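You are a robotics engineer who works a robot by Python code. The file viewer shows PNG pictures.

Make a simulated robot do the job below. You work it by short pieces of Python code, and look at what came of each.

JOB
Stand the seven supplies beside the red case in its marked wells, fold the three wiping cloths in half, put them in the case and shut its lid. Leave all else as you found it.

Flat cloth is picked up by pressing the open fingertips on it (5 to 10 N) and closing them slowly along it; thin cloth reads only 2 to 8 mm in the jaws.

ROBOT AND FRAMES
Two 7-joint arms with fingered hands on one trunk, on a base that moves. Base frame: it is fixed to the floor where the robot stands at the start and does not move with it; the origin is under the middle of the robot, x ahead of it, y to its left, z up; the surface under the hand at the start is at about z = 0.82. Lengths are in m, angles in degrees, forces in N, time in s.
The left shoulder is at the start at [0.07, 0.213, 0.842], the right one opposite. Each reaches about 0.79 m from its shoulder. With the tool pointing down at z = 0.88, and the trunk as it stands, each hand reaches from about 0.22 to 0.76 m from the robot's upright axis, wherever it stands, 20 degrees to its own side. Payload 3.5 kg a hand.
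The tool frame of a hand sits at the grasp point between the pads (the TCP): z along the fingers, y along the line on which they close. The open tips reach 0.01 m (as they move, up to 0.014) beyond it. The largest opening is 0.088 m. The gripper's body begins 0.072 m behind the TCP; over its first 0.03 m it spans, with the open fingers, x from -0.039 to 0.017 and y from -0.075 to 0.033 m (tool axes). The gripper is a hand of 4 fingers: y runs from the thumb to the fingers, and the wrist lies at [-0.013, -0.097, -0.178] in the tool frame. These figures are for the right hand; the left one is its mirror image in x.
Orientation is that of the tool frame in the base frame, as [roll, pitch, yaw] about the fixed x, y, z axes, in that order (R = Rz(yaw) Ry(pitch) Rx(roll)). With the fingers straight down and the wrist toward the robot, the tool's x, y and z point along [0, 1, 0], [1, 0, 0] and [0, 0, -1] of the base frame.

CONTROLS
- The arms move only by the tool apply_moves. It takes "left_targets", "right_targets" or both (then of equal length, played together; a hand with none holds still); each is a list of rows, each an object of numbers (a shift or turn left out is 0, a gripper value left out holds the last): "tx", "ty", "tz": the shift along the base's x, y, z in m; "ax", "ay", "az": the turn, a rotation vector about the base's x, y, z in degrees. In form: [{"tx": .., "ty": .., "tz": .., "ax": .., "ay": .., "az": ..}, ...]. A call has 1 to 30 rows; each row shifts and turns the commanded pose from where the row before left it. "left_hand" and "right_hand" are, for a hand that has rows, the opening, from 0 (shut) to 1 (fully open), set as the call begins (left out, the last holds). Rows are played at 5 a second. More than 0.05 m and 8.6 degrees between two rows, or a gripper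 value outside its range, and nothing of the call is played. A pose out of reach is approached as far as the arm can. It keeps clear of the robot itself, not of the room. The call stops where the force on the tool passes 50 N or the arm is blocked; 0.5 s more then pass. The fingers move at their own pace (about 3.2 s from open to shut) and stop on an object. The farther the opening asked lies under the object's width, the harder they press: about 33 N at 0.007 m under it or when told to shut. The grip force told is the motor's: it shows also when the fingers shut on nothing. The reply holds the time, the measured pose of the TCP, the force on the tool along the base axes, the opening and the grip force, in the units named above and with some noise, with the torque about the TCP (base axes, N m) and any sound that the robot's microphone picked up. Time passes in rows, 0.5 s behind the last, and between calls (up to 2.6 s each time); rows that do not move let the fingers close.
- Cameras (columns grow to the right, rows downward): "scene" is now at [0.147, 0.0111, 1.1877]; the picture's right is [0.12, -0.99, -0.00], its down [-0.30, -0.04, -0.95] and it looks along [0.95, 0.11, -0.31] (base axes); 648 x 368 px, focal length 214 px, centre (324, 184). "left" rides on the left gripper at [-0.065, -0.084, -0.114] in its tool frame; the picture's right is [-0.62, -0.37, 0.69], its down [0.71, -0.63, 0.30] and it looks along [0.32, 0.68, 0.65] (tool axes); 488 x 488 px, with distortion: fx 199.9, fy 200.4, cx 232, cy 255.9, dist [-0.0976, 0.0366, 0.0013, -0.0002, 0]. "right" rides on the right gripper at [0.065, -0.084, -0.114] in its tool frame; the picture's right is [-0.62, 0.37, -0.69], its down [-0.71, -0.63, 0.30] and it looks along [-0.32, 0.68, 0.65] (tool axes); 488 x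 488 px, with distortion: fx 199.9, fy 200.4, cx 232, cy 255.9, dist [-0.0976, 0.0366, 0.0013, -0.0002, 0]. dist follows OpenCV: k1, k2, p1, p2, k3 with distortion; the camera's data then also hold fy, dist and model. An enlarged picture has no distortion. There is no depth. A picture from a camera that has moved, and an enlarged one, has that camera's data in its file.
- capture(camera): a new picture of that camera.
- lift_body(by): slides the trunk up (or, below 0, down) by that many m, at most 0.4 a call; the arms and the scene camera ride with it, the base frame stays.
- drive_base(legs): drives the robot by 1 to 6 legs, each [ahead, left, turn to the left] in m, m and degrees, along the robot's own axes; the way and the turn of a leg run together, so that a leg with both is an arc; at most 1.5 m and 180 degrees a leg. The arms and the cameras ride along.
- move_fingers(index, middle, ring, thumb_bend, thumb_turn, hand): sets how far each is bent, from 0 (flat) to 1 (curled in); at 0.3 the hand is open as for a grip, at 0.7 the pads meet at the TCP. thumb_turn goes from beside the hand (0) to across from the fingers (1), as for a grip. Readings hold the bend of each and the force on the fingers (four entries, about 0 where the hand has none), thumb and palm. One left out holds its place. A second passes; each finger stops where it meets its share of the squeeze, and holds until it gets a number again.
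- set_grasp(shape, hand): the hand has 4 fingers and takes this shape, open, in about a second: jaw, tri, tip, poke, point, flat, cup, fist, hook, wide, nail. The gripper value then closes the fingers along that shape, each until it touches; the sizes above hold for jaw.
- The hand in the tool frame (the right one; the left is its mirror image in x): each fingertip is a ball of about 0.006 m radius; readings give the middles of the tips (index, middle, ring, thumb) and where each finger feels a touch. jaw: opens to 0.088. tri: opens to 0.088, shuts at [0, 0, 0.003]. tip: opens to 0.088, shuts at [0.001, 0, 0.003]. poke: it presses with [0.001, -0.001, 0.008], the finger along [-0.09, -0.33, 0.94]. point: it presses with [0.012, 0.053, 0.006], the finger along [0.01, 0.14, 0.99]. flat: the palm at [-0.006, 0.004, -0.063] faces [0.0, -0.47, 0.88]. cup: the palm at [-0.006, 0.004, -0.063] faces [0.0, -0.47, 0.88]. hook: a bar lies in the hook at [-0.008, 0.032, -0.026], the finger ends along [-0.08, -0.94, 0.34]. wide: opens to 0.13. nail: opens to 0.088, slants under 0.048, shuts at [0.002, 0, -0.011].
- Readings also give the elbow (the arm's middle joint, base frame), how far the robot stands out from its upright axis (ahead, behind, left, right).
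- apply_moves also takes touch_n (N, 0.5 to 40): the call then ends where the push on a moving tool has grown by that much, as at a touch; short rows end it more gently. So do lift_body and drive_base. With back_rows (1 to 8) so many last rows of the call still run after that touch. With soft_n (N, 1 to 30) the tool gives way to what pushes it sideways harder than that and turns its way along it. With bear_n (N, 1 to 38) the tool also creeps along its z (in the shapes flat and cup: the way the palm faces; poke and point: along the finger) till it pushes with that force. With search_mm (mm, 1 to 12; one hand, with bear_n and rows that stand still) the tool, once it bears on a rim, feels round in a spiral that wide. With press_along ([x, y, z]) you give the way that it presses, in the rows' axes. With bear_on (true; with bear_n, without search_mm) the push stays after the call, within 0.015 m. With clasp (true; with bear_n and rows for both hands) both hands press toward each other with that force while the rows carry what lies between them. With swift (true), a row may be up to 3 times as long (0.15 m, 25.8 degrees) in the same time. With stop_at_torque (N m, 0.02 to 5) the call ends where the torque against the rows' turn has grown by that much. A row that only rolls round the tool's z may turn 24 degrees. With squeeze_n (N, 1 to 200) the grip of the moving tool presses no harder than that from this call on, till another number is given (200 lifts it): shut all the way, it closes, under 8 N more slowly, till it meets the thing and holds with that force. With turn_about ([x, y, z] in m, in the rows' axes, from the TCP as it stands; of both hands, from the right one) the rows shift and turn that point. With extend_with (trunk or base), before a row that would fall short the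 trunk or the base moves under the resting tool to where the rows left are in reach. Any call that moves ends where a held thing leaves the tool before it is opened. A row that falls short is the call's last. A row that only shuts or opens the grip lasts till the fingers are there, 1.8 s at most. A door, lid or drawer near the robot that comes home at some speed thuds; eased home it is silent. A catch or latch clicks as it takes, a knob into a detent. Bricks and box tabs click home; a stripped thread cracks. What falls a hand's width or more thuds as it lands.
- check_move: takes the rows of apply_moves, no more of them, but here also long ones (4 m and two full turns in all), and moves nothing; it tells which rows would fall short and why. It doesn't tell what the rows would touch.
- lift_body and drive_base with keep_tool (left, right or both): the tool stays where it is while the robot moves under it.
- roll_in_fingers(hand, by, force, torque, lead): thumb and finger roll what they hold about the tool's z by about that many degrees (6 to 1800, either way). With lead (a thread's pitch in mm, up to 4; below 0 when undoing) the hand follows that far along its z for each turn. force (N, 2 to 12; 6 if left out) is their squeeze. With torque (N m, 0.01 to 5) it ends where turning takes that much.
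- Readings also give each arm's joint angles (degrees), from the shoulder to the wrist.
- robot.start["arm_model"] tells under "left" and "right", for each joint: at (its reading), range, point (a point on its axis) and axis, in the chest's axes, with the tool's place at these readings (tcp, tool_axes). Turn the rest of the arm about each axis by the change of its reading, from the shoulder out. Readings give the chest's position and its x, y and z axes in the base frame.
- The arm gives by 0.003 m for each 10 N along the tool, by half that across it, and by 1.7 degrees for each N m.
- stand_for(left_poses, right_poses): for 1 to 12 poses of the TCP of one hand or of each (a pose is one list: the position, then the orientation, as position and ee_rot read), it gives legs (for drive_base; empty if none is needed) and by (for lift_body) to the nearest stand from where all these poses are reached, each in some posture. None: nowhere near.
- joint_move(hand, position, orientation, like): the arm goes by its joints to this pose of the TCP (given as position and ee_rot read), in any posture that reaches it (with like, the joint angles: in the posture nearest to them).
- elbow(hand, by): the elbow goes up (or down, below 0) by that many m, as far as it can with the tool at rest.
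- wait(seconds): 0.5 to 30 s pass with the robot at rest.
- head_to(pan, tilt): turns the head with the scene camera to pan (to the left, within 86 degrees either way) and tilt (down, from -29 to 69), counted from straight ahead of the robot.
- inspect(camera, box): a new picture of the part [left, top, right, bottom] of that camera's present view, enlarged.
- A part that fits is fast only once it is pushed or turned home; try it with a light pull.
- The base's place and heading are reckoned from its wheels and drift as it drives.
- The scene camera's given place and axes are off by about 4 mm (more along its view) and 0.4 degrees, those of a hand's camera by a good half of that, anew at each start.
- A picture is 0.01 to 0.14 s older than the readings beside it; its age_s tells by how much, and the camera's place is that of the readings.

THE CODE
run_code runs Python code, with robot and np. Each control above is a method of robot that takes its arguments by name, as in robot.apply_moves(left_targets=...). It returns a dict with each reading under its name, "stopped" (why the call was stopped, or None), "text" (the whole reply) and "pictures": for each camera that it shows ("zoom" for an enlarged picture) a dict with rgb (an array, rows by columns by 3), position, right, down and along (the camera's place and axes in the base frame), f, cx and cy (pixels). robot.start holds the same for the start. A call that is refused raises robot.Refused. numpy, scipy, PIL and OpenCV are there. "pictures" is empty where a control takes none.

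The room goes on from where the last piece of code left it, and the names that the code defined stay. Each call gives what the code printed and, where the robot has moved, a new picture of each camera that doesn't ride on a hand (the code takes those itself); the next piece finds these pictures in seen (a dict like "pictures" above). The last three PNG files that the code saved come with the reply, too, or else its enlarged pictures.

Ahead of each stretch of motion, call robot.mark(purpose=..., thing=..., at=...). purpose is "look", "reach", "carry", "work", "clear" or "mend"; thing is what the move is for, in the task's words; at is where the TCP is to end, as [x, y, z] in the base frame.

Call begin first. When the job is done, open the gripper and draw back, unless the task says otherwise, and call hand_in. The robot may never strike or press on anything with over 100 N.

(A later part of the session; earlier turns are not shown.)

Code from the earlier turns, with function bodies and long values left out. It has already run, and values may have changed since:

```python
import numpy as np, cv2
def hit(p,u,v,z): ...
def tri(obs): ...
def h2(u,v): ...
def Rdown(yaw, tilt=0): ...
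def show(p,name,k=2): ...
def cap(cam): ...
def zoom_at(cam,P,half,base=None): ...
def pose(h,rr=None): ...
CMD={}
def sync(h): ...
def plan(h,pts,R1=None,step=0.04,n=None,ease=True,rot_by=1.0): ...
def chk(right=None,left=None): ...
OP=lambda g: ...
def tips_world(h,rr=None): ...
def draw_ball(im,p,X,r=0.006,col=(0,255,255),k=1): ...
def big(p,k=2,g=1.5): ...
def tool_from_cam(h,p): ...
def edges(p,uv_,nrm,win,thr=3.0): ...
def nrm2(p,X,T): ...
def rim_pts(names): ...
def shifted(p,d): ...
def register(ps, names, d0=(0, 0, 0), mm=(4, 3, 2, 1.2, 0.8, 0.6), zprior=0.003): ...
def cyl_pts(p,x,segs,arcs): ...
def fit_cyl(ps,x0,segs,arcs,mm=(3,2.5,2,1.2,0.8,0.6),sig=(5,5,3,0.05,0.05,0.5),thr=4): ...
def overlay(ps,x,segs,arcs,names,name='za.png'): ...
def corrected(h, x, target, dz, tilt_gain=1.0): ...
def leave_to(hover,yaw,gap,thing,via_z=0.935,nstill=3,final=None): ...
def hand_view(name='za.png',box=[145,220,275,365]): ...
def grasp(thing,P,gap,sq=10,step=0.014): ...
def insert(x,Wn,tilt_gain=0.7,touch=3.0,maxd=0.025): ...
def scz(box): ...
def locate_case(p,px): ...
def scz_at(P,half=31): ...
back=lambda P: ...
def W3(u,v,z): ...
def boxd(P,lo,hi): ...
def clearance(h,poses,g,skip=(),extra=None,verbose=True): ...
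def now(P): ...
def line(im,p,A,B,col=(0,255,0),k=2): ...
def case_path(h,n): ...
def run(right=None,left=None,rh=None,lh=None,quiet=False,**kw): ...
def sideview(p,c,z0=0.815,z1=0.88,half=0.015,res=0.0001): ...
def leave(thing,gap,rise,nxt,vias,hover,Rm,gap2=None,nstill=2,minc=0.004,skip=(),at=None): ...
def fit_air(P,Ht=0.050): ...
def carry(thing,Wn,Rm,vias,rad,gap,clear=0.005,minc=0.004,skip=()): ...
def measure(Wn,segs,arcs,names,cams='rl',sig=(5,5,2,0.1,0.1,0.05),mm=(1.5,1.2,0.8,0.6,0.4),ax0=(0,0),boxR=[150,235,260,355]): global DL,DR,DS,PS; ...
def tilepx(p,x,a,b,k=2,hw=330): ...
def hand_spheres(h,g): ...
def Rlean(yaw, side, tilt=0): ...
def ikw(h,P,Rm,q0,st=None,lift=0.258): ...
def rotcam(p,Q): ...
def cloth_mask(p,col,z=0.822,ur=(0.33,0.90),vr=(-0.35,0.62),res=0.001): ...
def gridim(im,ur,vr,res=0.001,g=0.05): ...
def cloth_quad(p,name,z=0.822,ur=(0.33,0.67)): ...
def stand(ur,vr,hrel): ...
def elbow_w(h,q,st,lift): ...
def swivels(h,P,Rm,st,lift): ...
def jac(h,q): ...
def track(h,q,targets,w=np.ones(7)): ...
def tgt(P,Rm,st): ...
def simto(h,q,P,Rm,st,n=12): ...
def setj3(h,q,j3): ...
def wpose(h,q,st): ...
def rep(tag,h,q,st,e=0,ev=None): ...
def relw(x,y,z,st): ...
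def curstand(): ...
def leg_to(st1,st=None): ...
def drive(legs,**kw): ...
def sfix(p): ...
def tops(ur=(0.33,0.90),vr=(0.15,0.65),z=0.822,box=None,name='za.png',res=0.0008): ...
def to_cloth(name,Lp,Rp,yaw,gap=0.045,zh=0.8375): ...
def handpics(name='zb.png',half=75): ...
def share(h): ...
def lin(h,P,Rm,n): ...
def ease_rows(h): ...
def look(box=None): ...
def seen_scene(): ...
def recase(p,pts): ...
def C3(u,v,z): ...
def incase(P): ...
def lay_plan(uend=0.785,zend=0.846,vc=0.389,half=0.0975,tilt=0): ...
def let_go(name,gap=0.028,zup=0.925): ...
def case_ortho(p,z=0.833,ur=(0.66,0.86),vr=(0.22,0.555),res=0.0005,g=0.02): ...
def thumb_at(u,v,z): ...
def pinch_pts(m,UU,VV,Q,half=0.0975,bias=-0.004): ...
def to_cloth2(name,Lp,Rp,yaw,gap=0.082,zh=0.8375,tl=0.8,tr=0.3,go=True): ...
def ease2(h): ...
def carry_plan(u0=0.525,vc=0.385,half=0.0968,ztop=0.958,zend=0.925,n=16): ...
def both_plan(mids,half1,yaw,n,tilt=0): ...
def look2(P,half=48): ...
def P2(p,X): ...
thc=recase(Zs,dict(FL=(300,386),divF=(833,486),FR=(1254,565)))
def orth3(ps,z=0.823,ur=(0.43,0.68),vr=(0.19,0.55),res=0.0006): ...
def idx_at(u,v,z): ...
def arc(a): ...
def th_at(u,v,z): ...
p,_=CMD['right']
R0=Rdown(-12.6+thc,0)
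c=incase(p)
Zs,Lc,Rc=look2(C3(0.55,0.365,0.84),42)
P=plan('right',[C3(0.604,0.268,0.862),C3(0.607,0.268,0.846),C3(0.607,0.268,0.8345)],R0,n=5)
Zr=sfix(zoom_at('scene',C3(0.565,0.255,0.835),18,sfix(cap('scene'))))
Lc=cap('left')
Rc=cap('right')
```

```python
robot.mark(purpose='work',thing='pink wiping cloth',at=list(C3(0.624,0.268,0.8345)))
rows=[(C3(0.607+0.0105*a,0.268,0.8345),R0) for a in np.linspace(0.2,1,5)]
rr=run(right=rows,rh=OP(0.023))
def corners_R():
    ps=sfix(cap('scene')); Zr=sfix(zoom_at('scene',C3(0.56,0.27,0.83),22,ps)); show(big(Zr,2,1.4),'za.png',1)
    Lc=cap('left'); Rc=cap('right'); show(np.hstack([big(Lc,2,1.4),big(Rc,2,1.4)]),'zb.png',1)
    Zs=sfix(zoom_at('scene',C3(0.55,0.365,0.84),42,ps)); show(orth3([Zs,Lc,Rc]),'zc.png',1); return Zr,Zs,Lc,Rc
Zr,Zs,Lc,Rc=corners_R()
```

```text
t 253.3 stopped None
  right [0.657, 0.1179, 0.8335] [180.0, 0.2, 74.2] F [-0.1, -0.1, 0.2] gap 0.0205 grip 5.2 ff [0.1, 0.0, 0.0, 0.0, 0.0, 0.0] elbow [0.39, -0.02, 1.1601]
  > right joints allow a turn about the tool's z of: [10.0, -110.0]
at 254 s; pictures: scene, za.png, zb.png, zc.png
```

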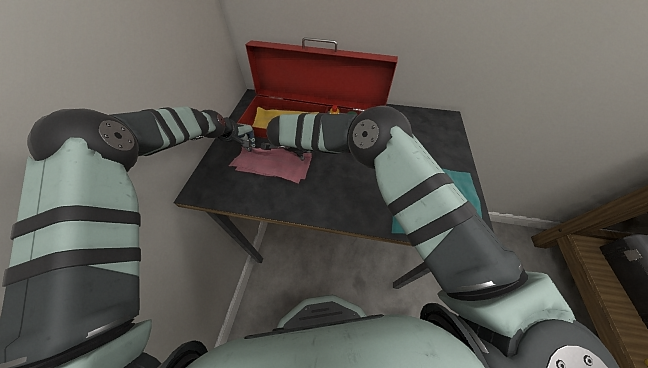

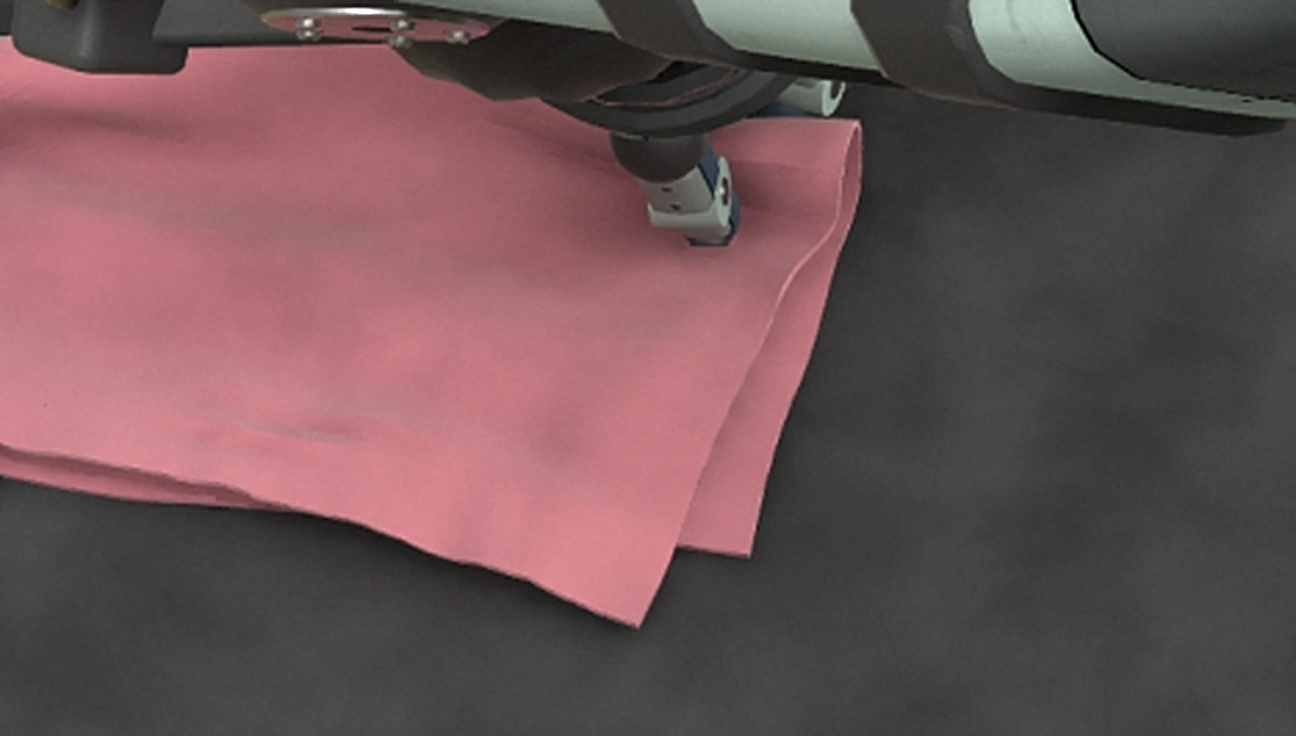

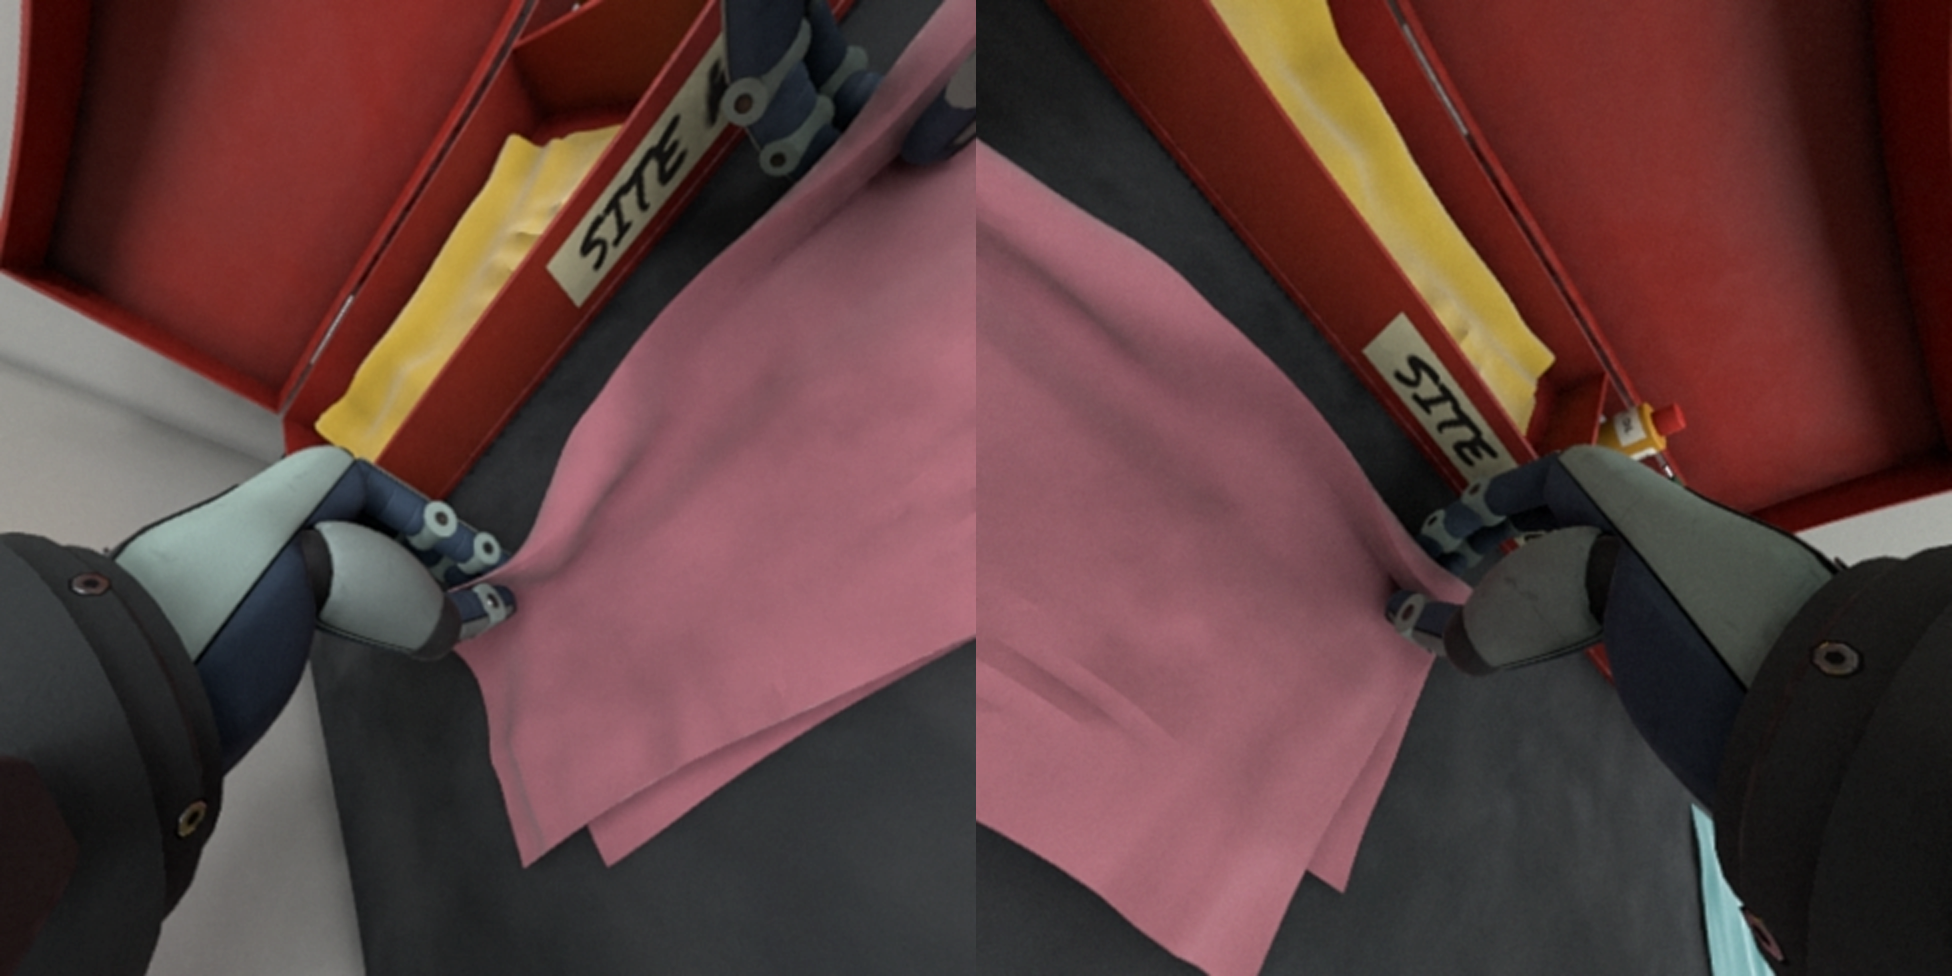

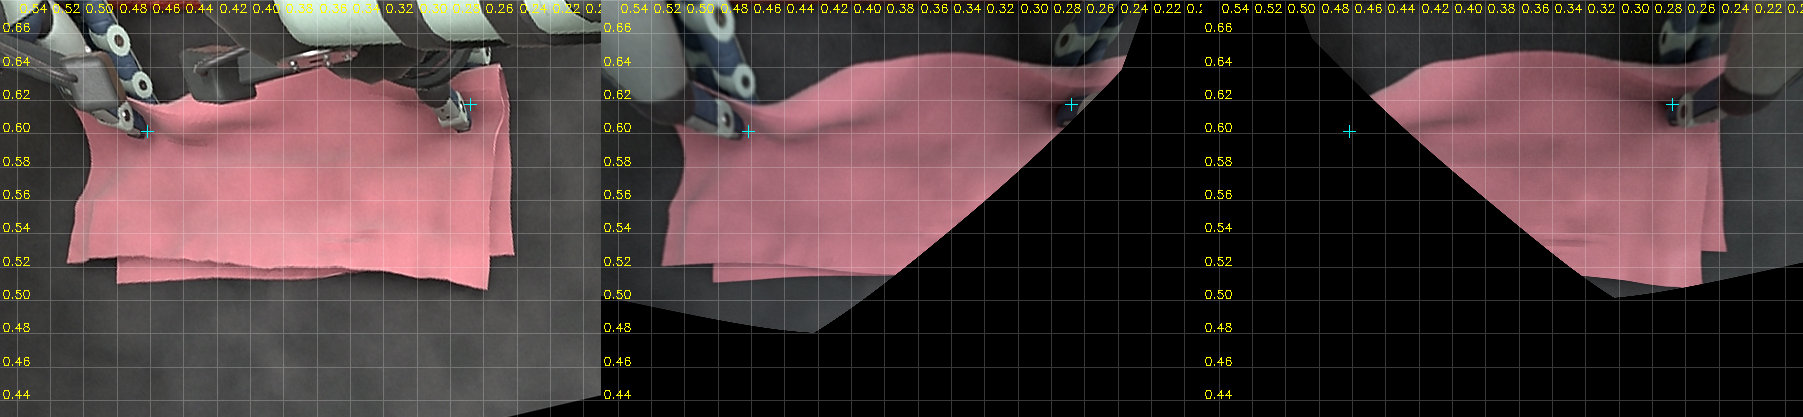

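```python
rows=[(C3(0.6175+0.0095*a,0.268,0.8345+0.001*a),R0) for a in (0.25,0.5,0.75,1,1,1)]
clearance('right',rows,0.004,skip=('table',))
rr=run(right=rows,rh=0,squeeze_n=10)
Zr,Zs,Lc,Rc=corners_R()
```

```text
right clearance mm (row): {'front': (6, 3), 'div': (15, 3), 'plate': (19, 3)}
t 255.3 stopped None
  right [0.6654, 0.1157, 0.835] [180.0, 0.1, 74.2] F [-0.5, 1.1, 1.6] gap 0.0099 grip 9.7 ff [0.0, 0.1, 0.1, 0.1, 0.1, 0.1] elbow [0.39, -0.0189, 1.1561]
  > right joints allow a turn about the tool's z of: [10.0, -110.0]
at 255 s; pictures: scene, za.png, zb.png, zc.png
```

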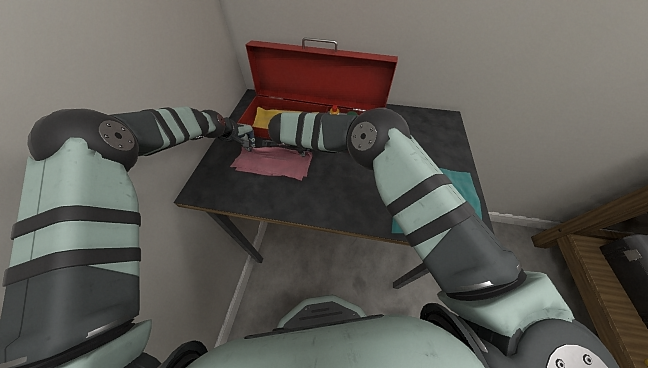

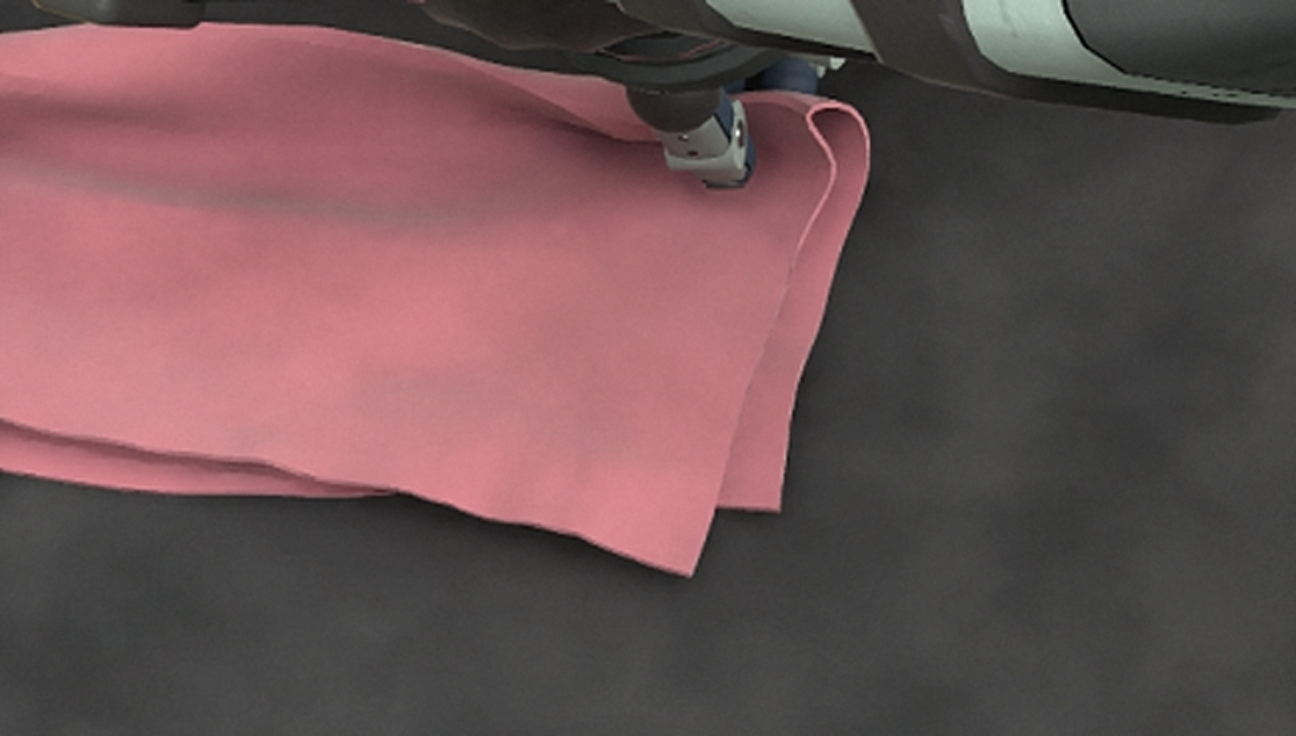

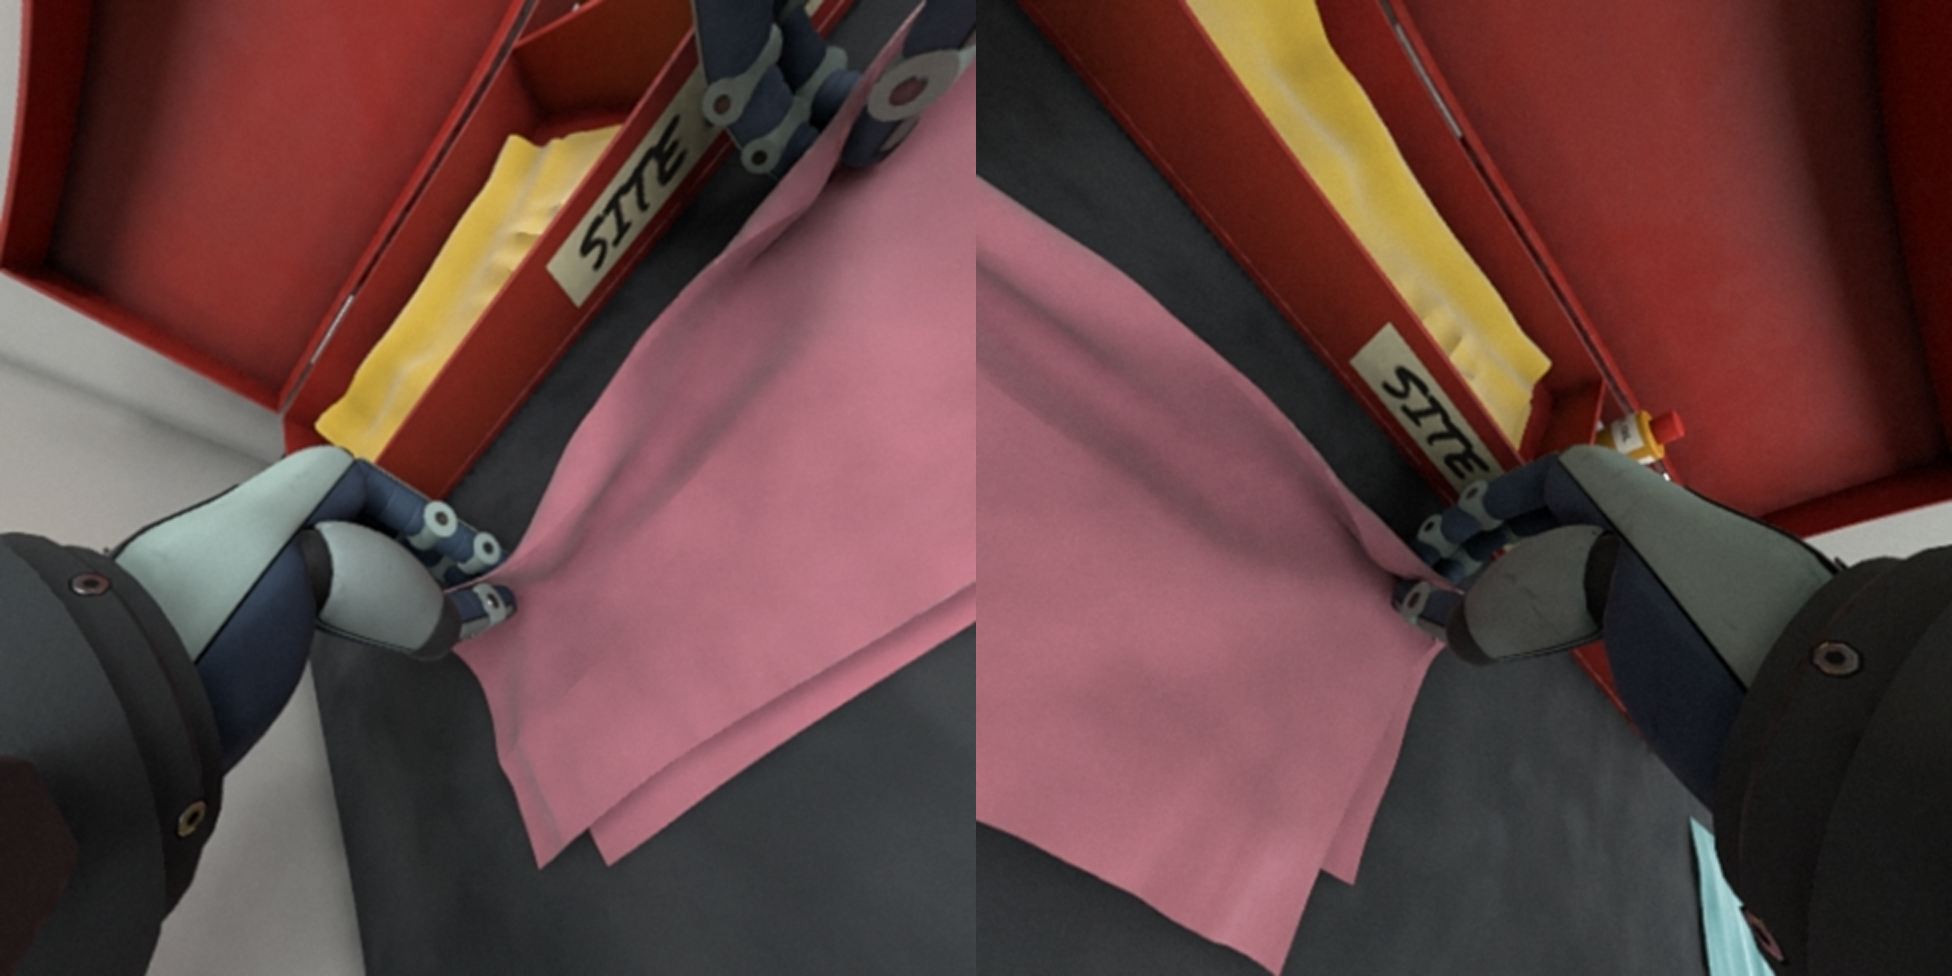

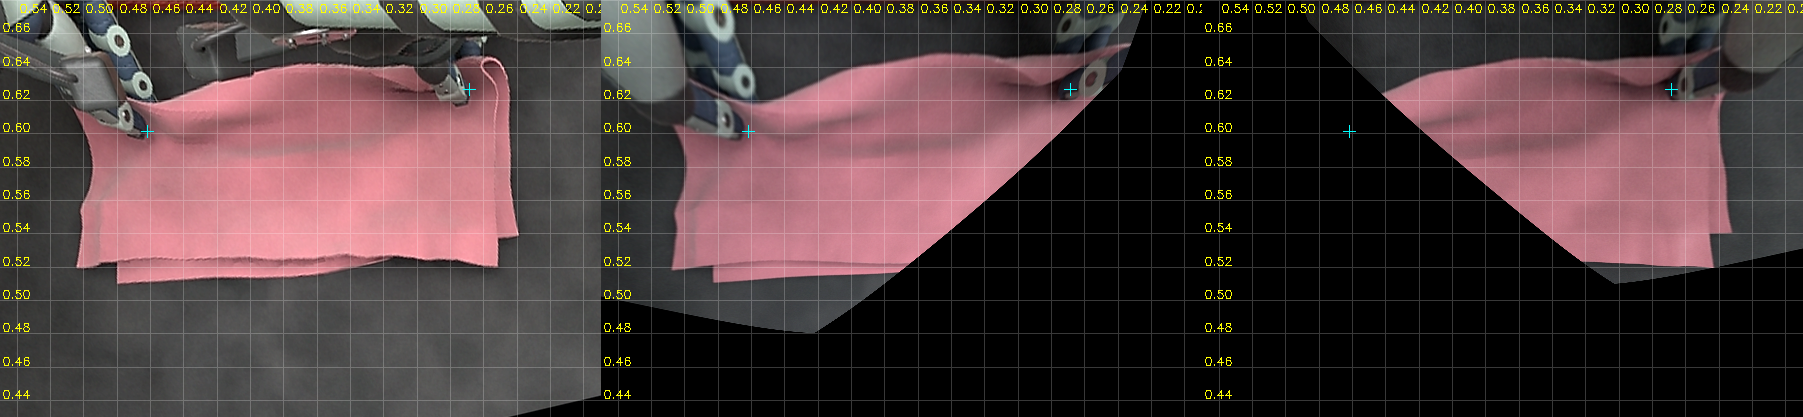

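```python
c=incase((CMD['left'][0]+CMD['right'][0])/2); print(c,np.linalg.norm(CMD['left'][0]-CMD['right'][0]))
Pu=both_plan([C3(c[0]-0.002,c[1]+0.001,0.868),C3(0.606,0.374,0.90),C3(0.602,0.385,0.918)],0.0972,thc,9)
print([round(float(np.linalg.norm(a[0]-b[0])),4) for a,b in zip(Pu['left'],Pu['right'])])
for h in Pu: clearance(h,Pu[h],0.005,skip=('table',))
robot.mark(purpose='carry',thing='pink wiping cloth',at=list(C3(0.75,0.288,0.918)))
rr=run(right=Pu['right'],left=Pu['left'])
Zs,Lc,Rc=look2(C3(0.58,0.385,0.86),42)
```

```text
[0.614  0.3649 0.8402] 0.19576692774827917
[0.1956, 0.1954, 0.1951, 0.1947, 0.1945, 0.1944, 0.1944, 0.1944, 0.1944]
left clearance mm (row): {}
right clearance mm (row): {'front': (6, 0), 'div': (15, 0), 'plate': (20, 0)}
t 257.4 stopped None
  right [0.648, 0.142, 0.9176] [-180.0, 0.0, 74.2] F [0.2, 0.2, 0.1] gap 0.0076 grip 10.1 ff [0.0, 0.0, 0.1, 0.1, 0.0, 0.0] elbow [0.3691, -0.0079, 1.2051]
  left [0.7012, 0.3284, 0.9177] [-180.0, 0.0, 74.0] F [-0.3, -0.7, -0.5] gap 0.0011 grip 10.2 ff [0.0, 0.0, 0.1, 0.0, 0.0, 0.1] elbow [0.3411, 0.366, 1.226]
  > left joints allow a turn about the tool's z of: [40.0, -50.0]
  > right joints allow a turn about the tool's z of: [0.0, -120.0]
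at 258 s; pictures: scene, za.png, zb.png
```

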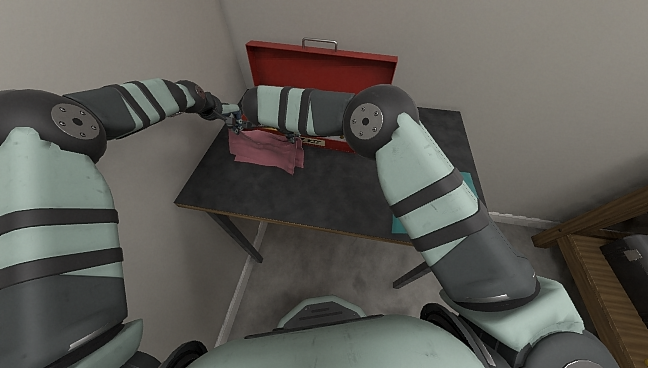

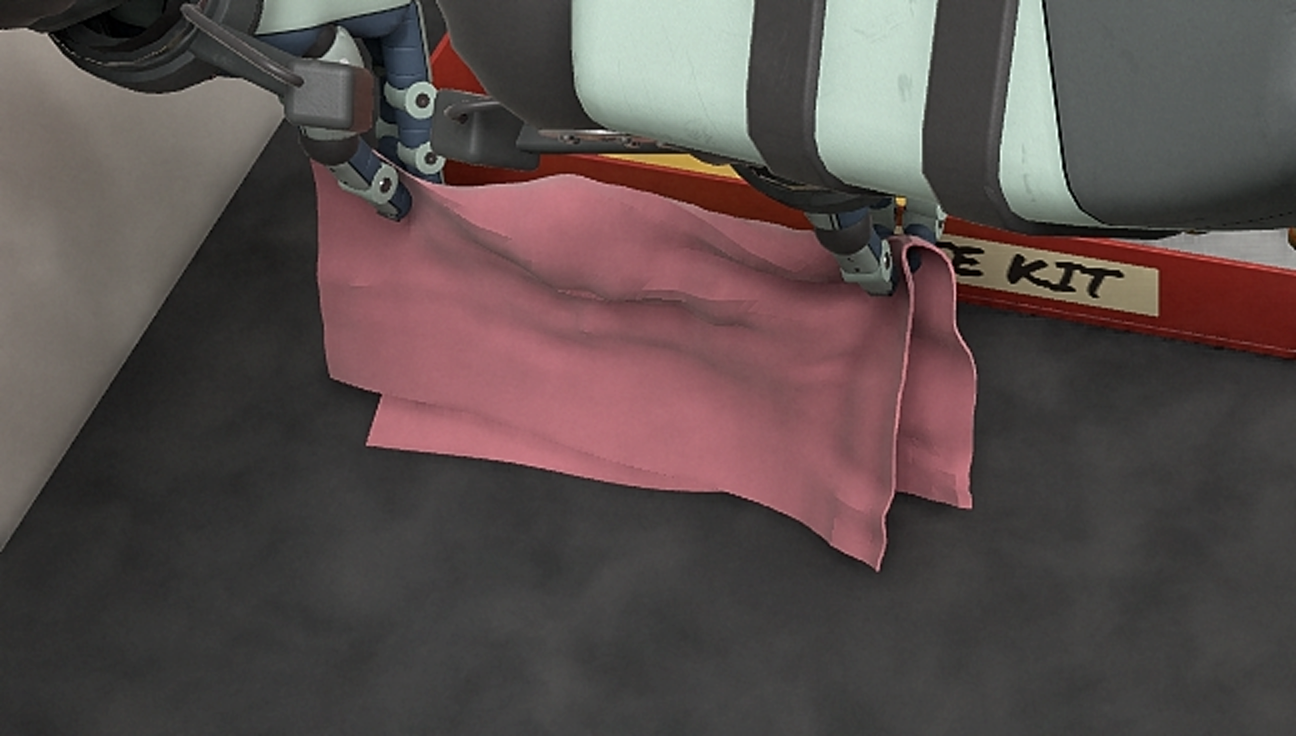

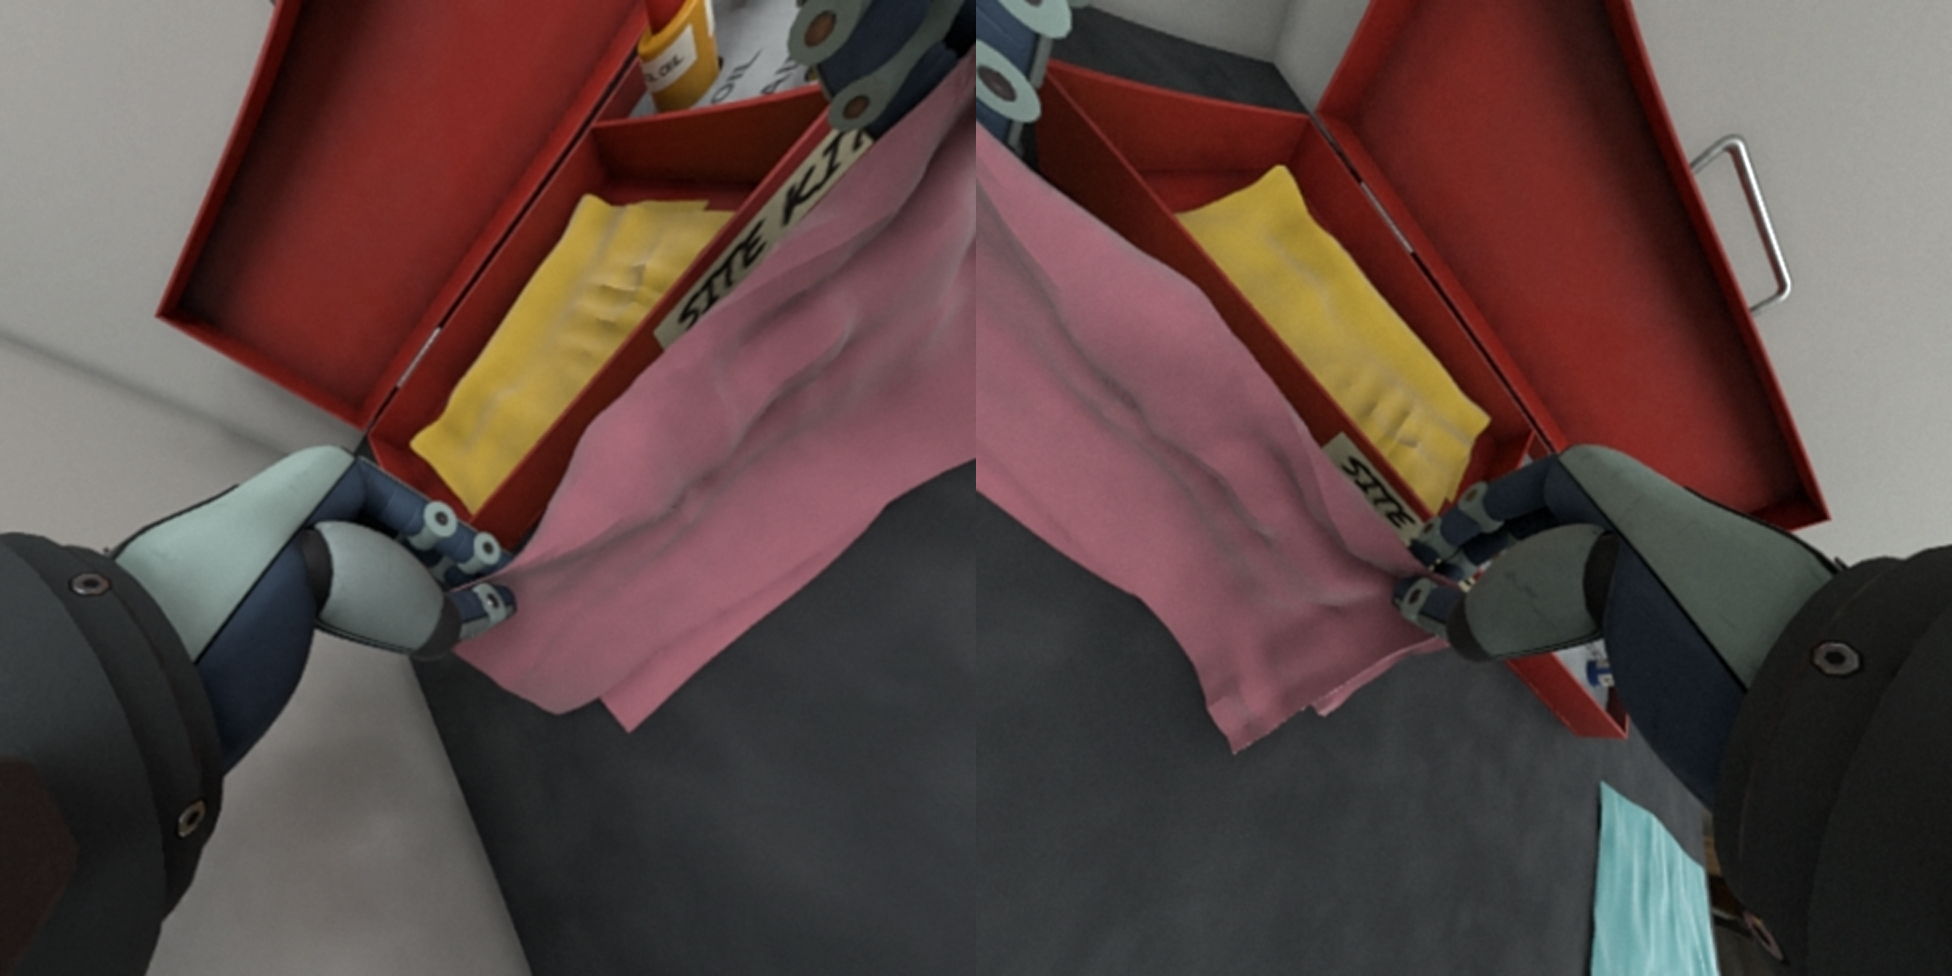

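```python
st=curstand(); dv=C3(0.748,0.385,0)-C3(0.602,0.385,0); leg=leg_to((st[0]+dv[0],st[1]+dv[1],st[2])); print(leg)
drive([leg])
print(incase(CMD['left'][0]),incase(CMD['right'][0]))
Zs,Lc,Rc=look2(C3(0.73,0.36,0.87),62)
```

```text
[0.136007035672592, -0.05308565010955689, 0.0]
t 264.0 stopped None
  left [0.8417, 0.2876, 0.9176] [-179.9, 0.0, 74.0] F [0.2, -0.4, 0.0] gap 0.0011 grip 10.2 ff [0.1, 0.0, 0.0, 0.0, 0.0, 0.1] elbow [0.4811, 0.3259, 1.2261]
  right [0.7879, 0.1014, 0.917] [-179.9, 0.0, 74.2] F [-0.2, 0.3, 0.1] gap 0.0076 grip 9.9 ff [0.1, 0.0, 0.0, 0.1, 0.0, 0.1] elbow [0.5089, -0.0481, 1.205]
 stand uv [0.1655 0.0692] 17.8 [0.1738, 0.032, 5.2] left elbow [0.3984 0.423  1.2261]
[0.7477 0.4822 0.9176] [0.7477 0.2883 0.917 ]
at 264 s; pictures: scene, za.png, zb.png
```

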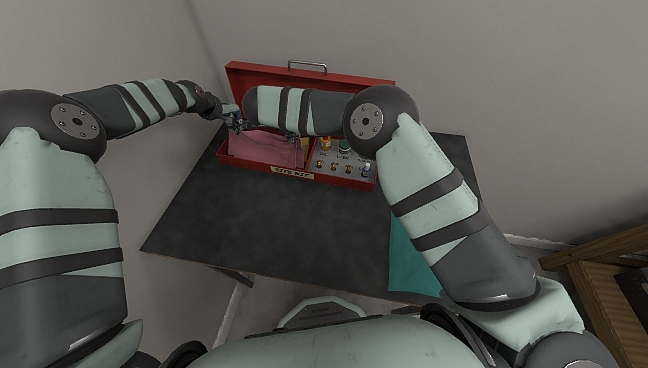

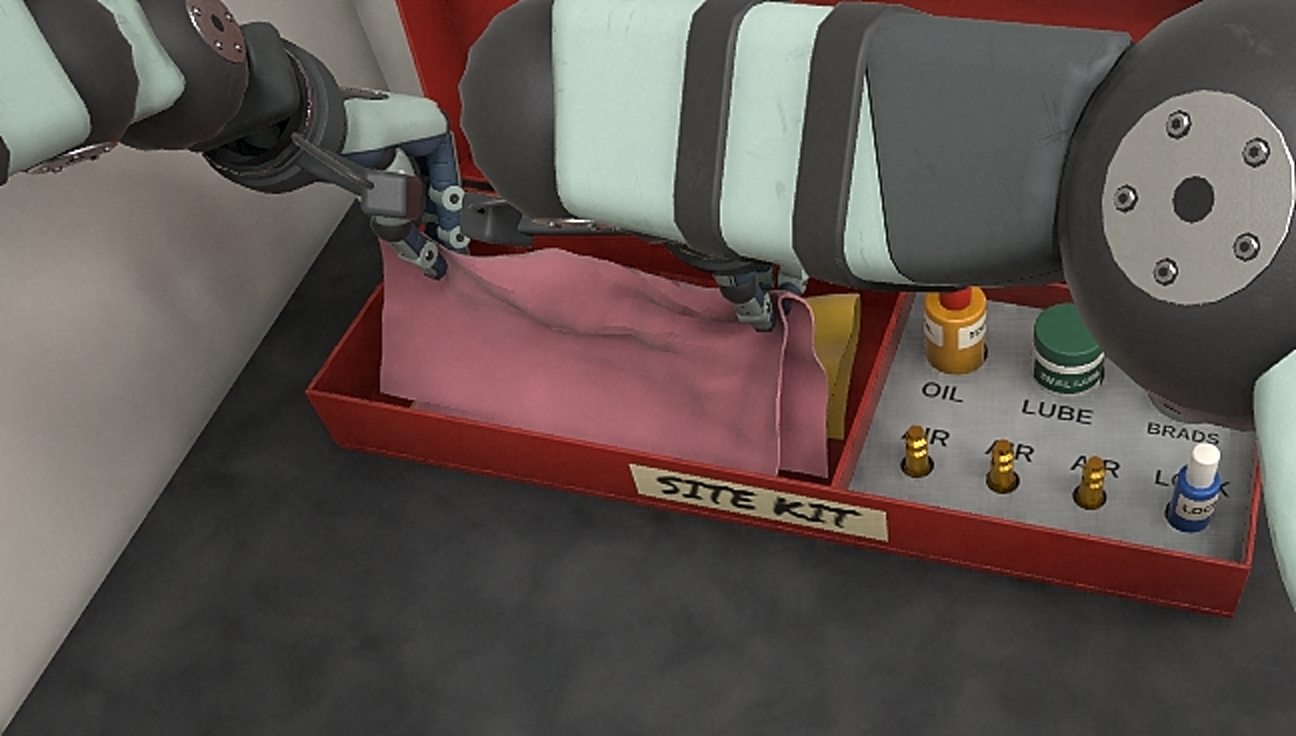

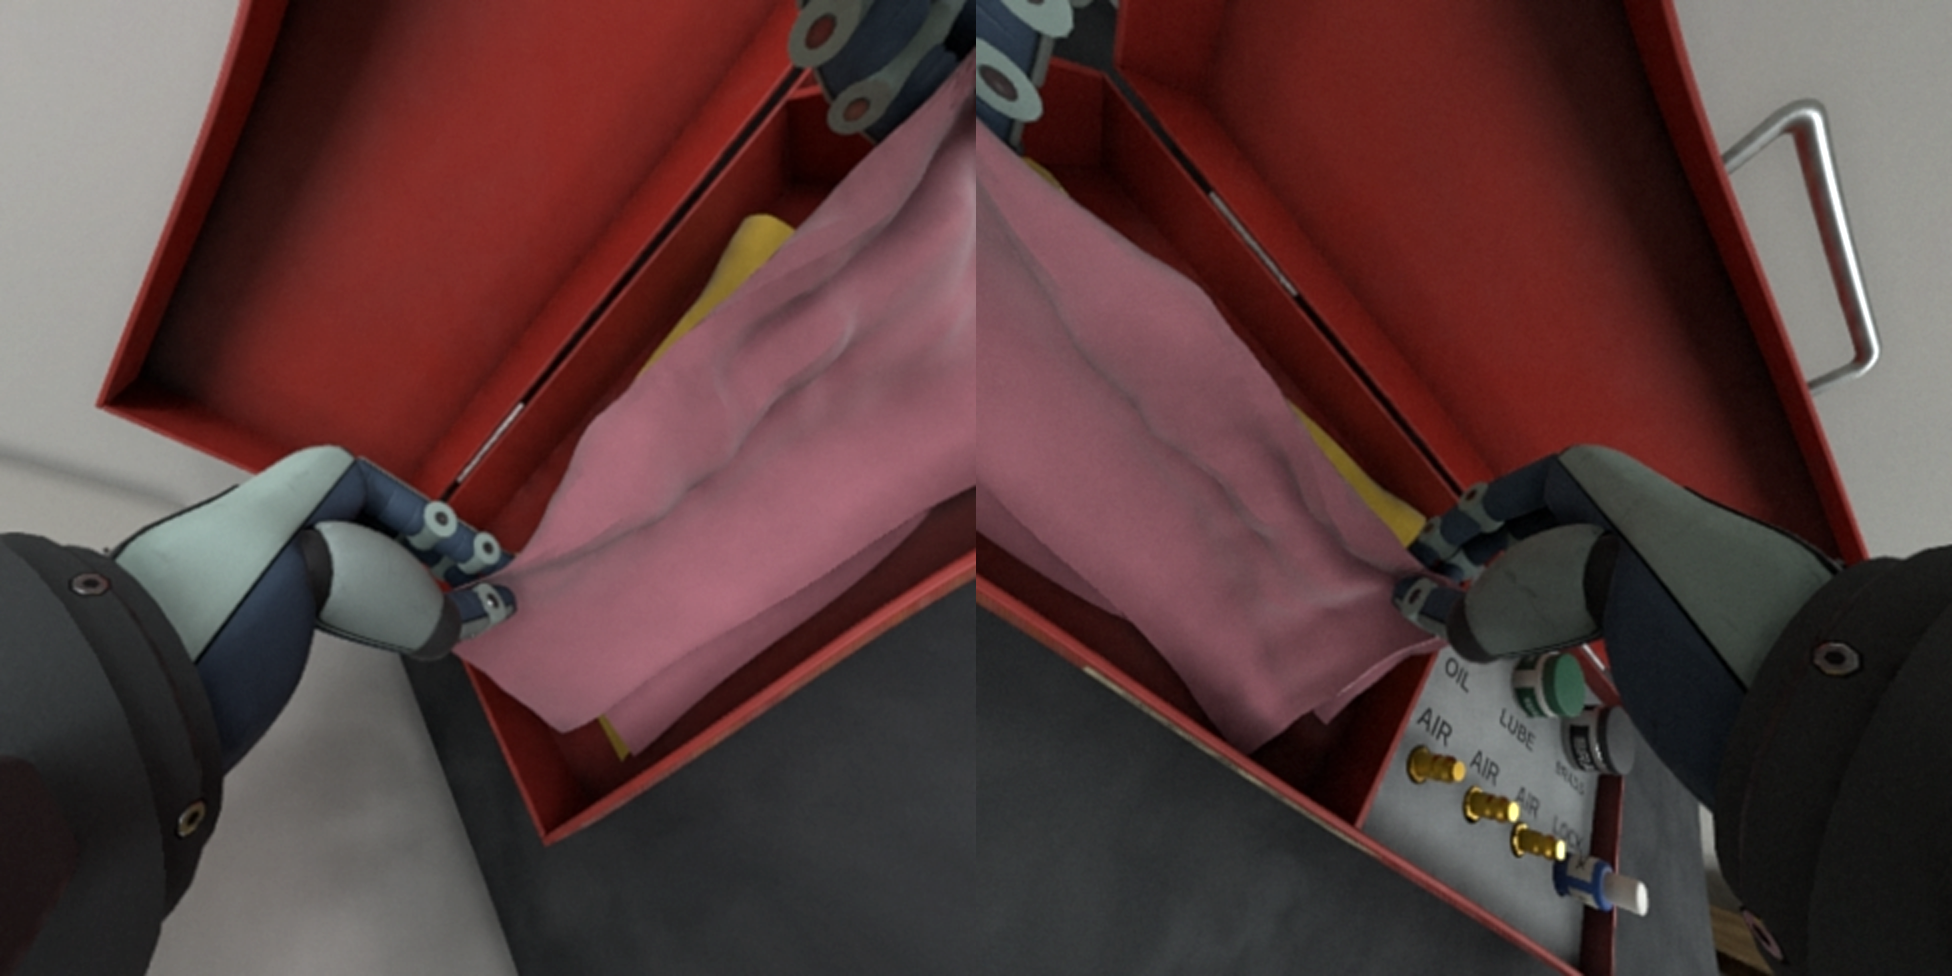

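```python
thc=recase(Zs,dict(FL=(306,391),divF=(835,489),FR=(1250,567)))
for k,o in dict(TL=[(Zs,*h2(380,392)),(Lc,*h2(563,732))],LR=[(Zs,*h2(828,478)),(Rc,*h2(1327-976,723))]).items():
    X,r_=tri(o); print(k,incase(X),r_)
print('LL',incase(hit(Lc,*h2(635,755),0.835)),'TR',incase(hit(Rc,*h2(1247-976,752),0.835)))
c=incase((CMD['left'][0]+CMD['right'][0])/2); print(c)
vc=0.383
Pl=both_plan([C3(c[0]+0.027,vc,0.903),C3(0.794,vc,0.880),C3(0.803,vc,0.857)],0.0972,thc,8)
for h in Pl: clearance(h,Pl[h],0.005,skip=('table',)); clearance(h,Pl[h],0.028,skip=('table',))
chk(right=Pl['right'],left=Pl['left'])
```

```text
case turn -3.52 res [[-0.6, 1.4], [2.5, -0.0], [-1.9, -1.4]] compartment centre [0.7644 0.3693 0.    ]
TL [0.7105 0.5313 0.8326] [0.0009, 0.0009]
LR [0.7086 0.2548 0.836 ] [0.0023, 0.0023]
LL [0.6843 0.5039 0.835 ] TR [0.6823 0.2794 0.835 ]
[0.7485 0.3865 0.9173]
left clearance mm (row): {'backw': (8, 7), 'lid': (9, 7), 'leftw': (28, 7)}
left clearance mm (row): {'lid': (2, 7), 'backw': (4, 7), 'leftw': (28, 7)}
right clearance mm (row): {'backw': (8, 7), 'lid': (9, 7), 'div': (18, 7)}
right clearance mm (row): {'lid': (2, 7), 'backw': (4, 7), 'div': (18, 7)}
every row is in reach
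left fingertips at the last pose, as now bent (base frame): [[0.89, 0.261, 0.854], [0.9, 0.276, 0.856], [0.895, 0.291, 0.913], [0.884, 0.272, 0.855]]
right fingertips at the last pose, as now bent (base frame): [[0.848, 0.087, 0.855], [0.843, 0.073, 0.856], [0.829, 0.064, 0.913], [0.834, 0.086, 0.857]]
at 264 s; pictures: scene
```

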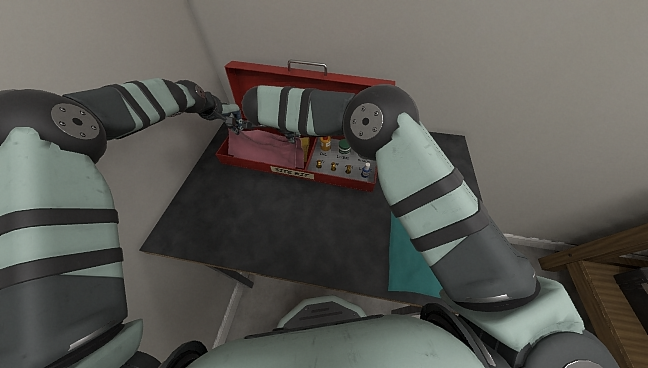

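```python
Pl=both_plan([C3(c[0]+0.027,vc,0.902),C3(0.793,vc,0.879),C3(0.801,vc,0.856)],0.0972,thc,8,tilt=4)
for h in Pl: clearance(h,Pl[h],0.005,skip=('table',)); clearance(h,Pl[h],0.028,skip=('table',))
robot.mark(purpose='carry',thing='pink wiping cloth',at=list(Pl['right'][-1][0]))
rr=run(right=Pl['right'],left=Pl['left'])
Zs,Lc,Rc=look2(C3(0.75,0.37,0.85),50)
show(orth3([Zs,Lc,Rc],z=0.838,ur=(0.66,0.86),vr=(0.22,0.56)),'zc.png',1)
```

```text
left clearance mm (row): {'backw': (11, 7), 'lid': (13, 7), 'leftw': (28, 7)}
left clearance mm (row): {'lid': (6, 7), 'backw': (7, 7), 'leftw': (28, 7)}
right clearance mm (row): {'backw': (11, 7), 'lid': (13, 7), 'div': (18, 7)}
right clearance mm (row): {'lid': (6, 7), 'backw': (7, 7), 'div': (18, 7)}
t 266.0 stopped None
  right [0.8374, 0.0832, 0.8562] [176.1, 0.1, 74.0] F [0.0, 0.5, 0.2] gap 0.0074 grip 10.5 ff [0.1, 0.0, 0.0, 0.0, 0.0, 0.0] elbow [0.521, -0.036, 1.1429]
  left [0.8914, 0.2698, 0.8572] [175.9, -0.3, 73.7] F [-0.2, -0.1, 1.7] gap 0.0011 grip 9.1 ff [0.0, 0.0, 0.1, 0.0, 0.0, 0.1] elbow [0.5122, 0.306, 1.1429]
  > left joints allow a turn about the tool's z of: [10.0, -50.0]
  > right joints allow a turn about the tool's z of: [0.0, -100.0]
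at 266 s; pictures: scene, za.png, zb.png, zc.png
```

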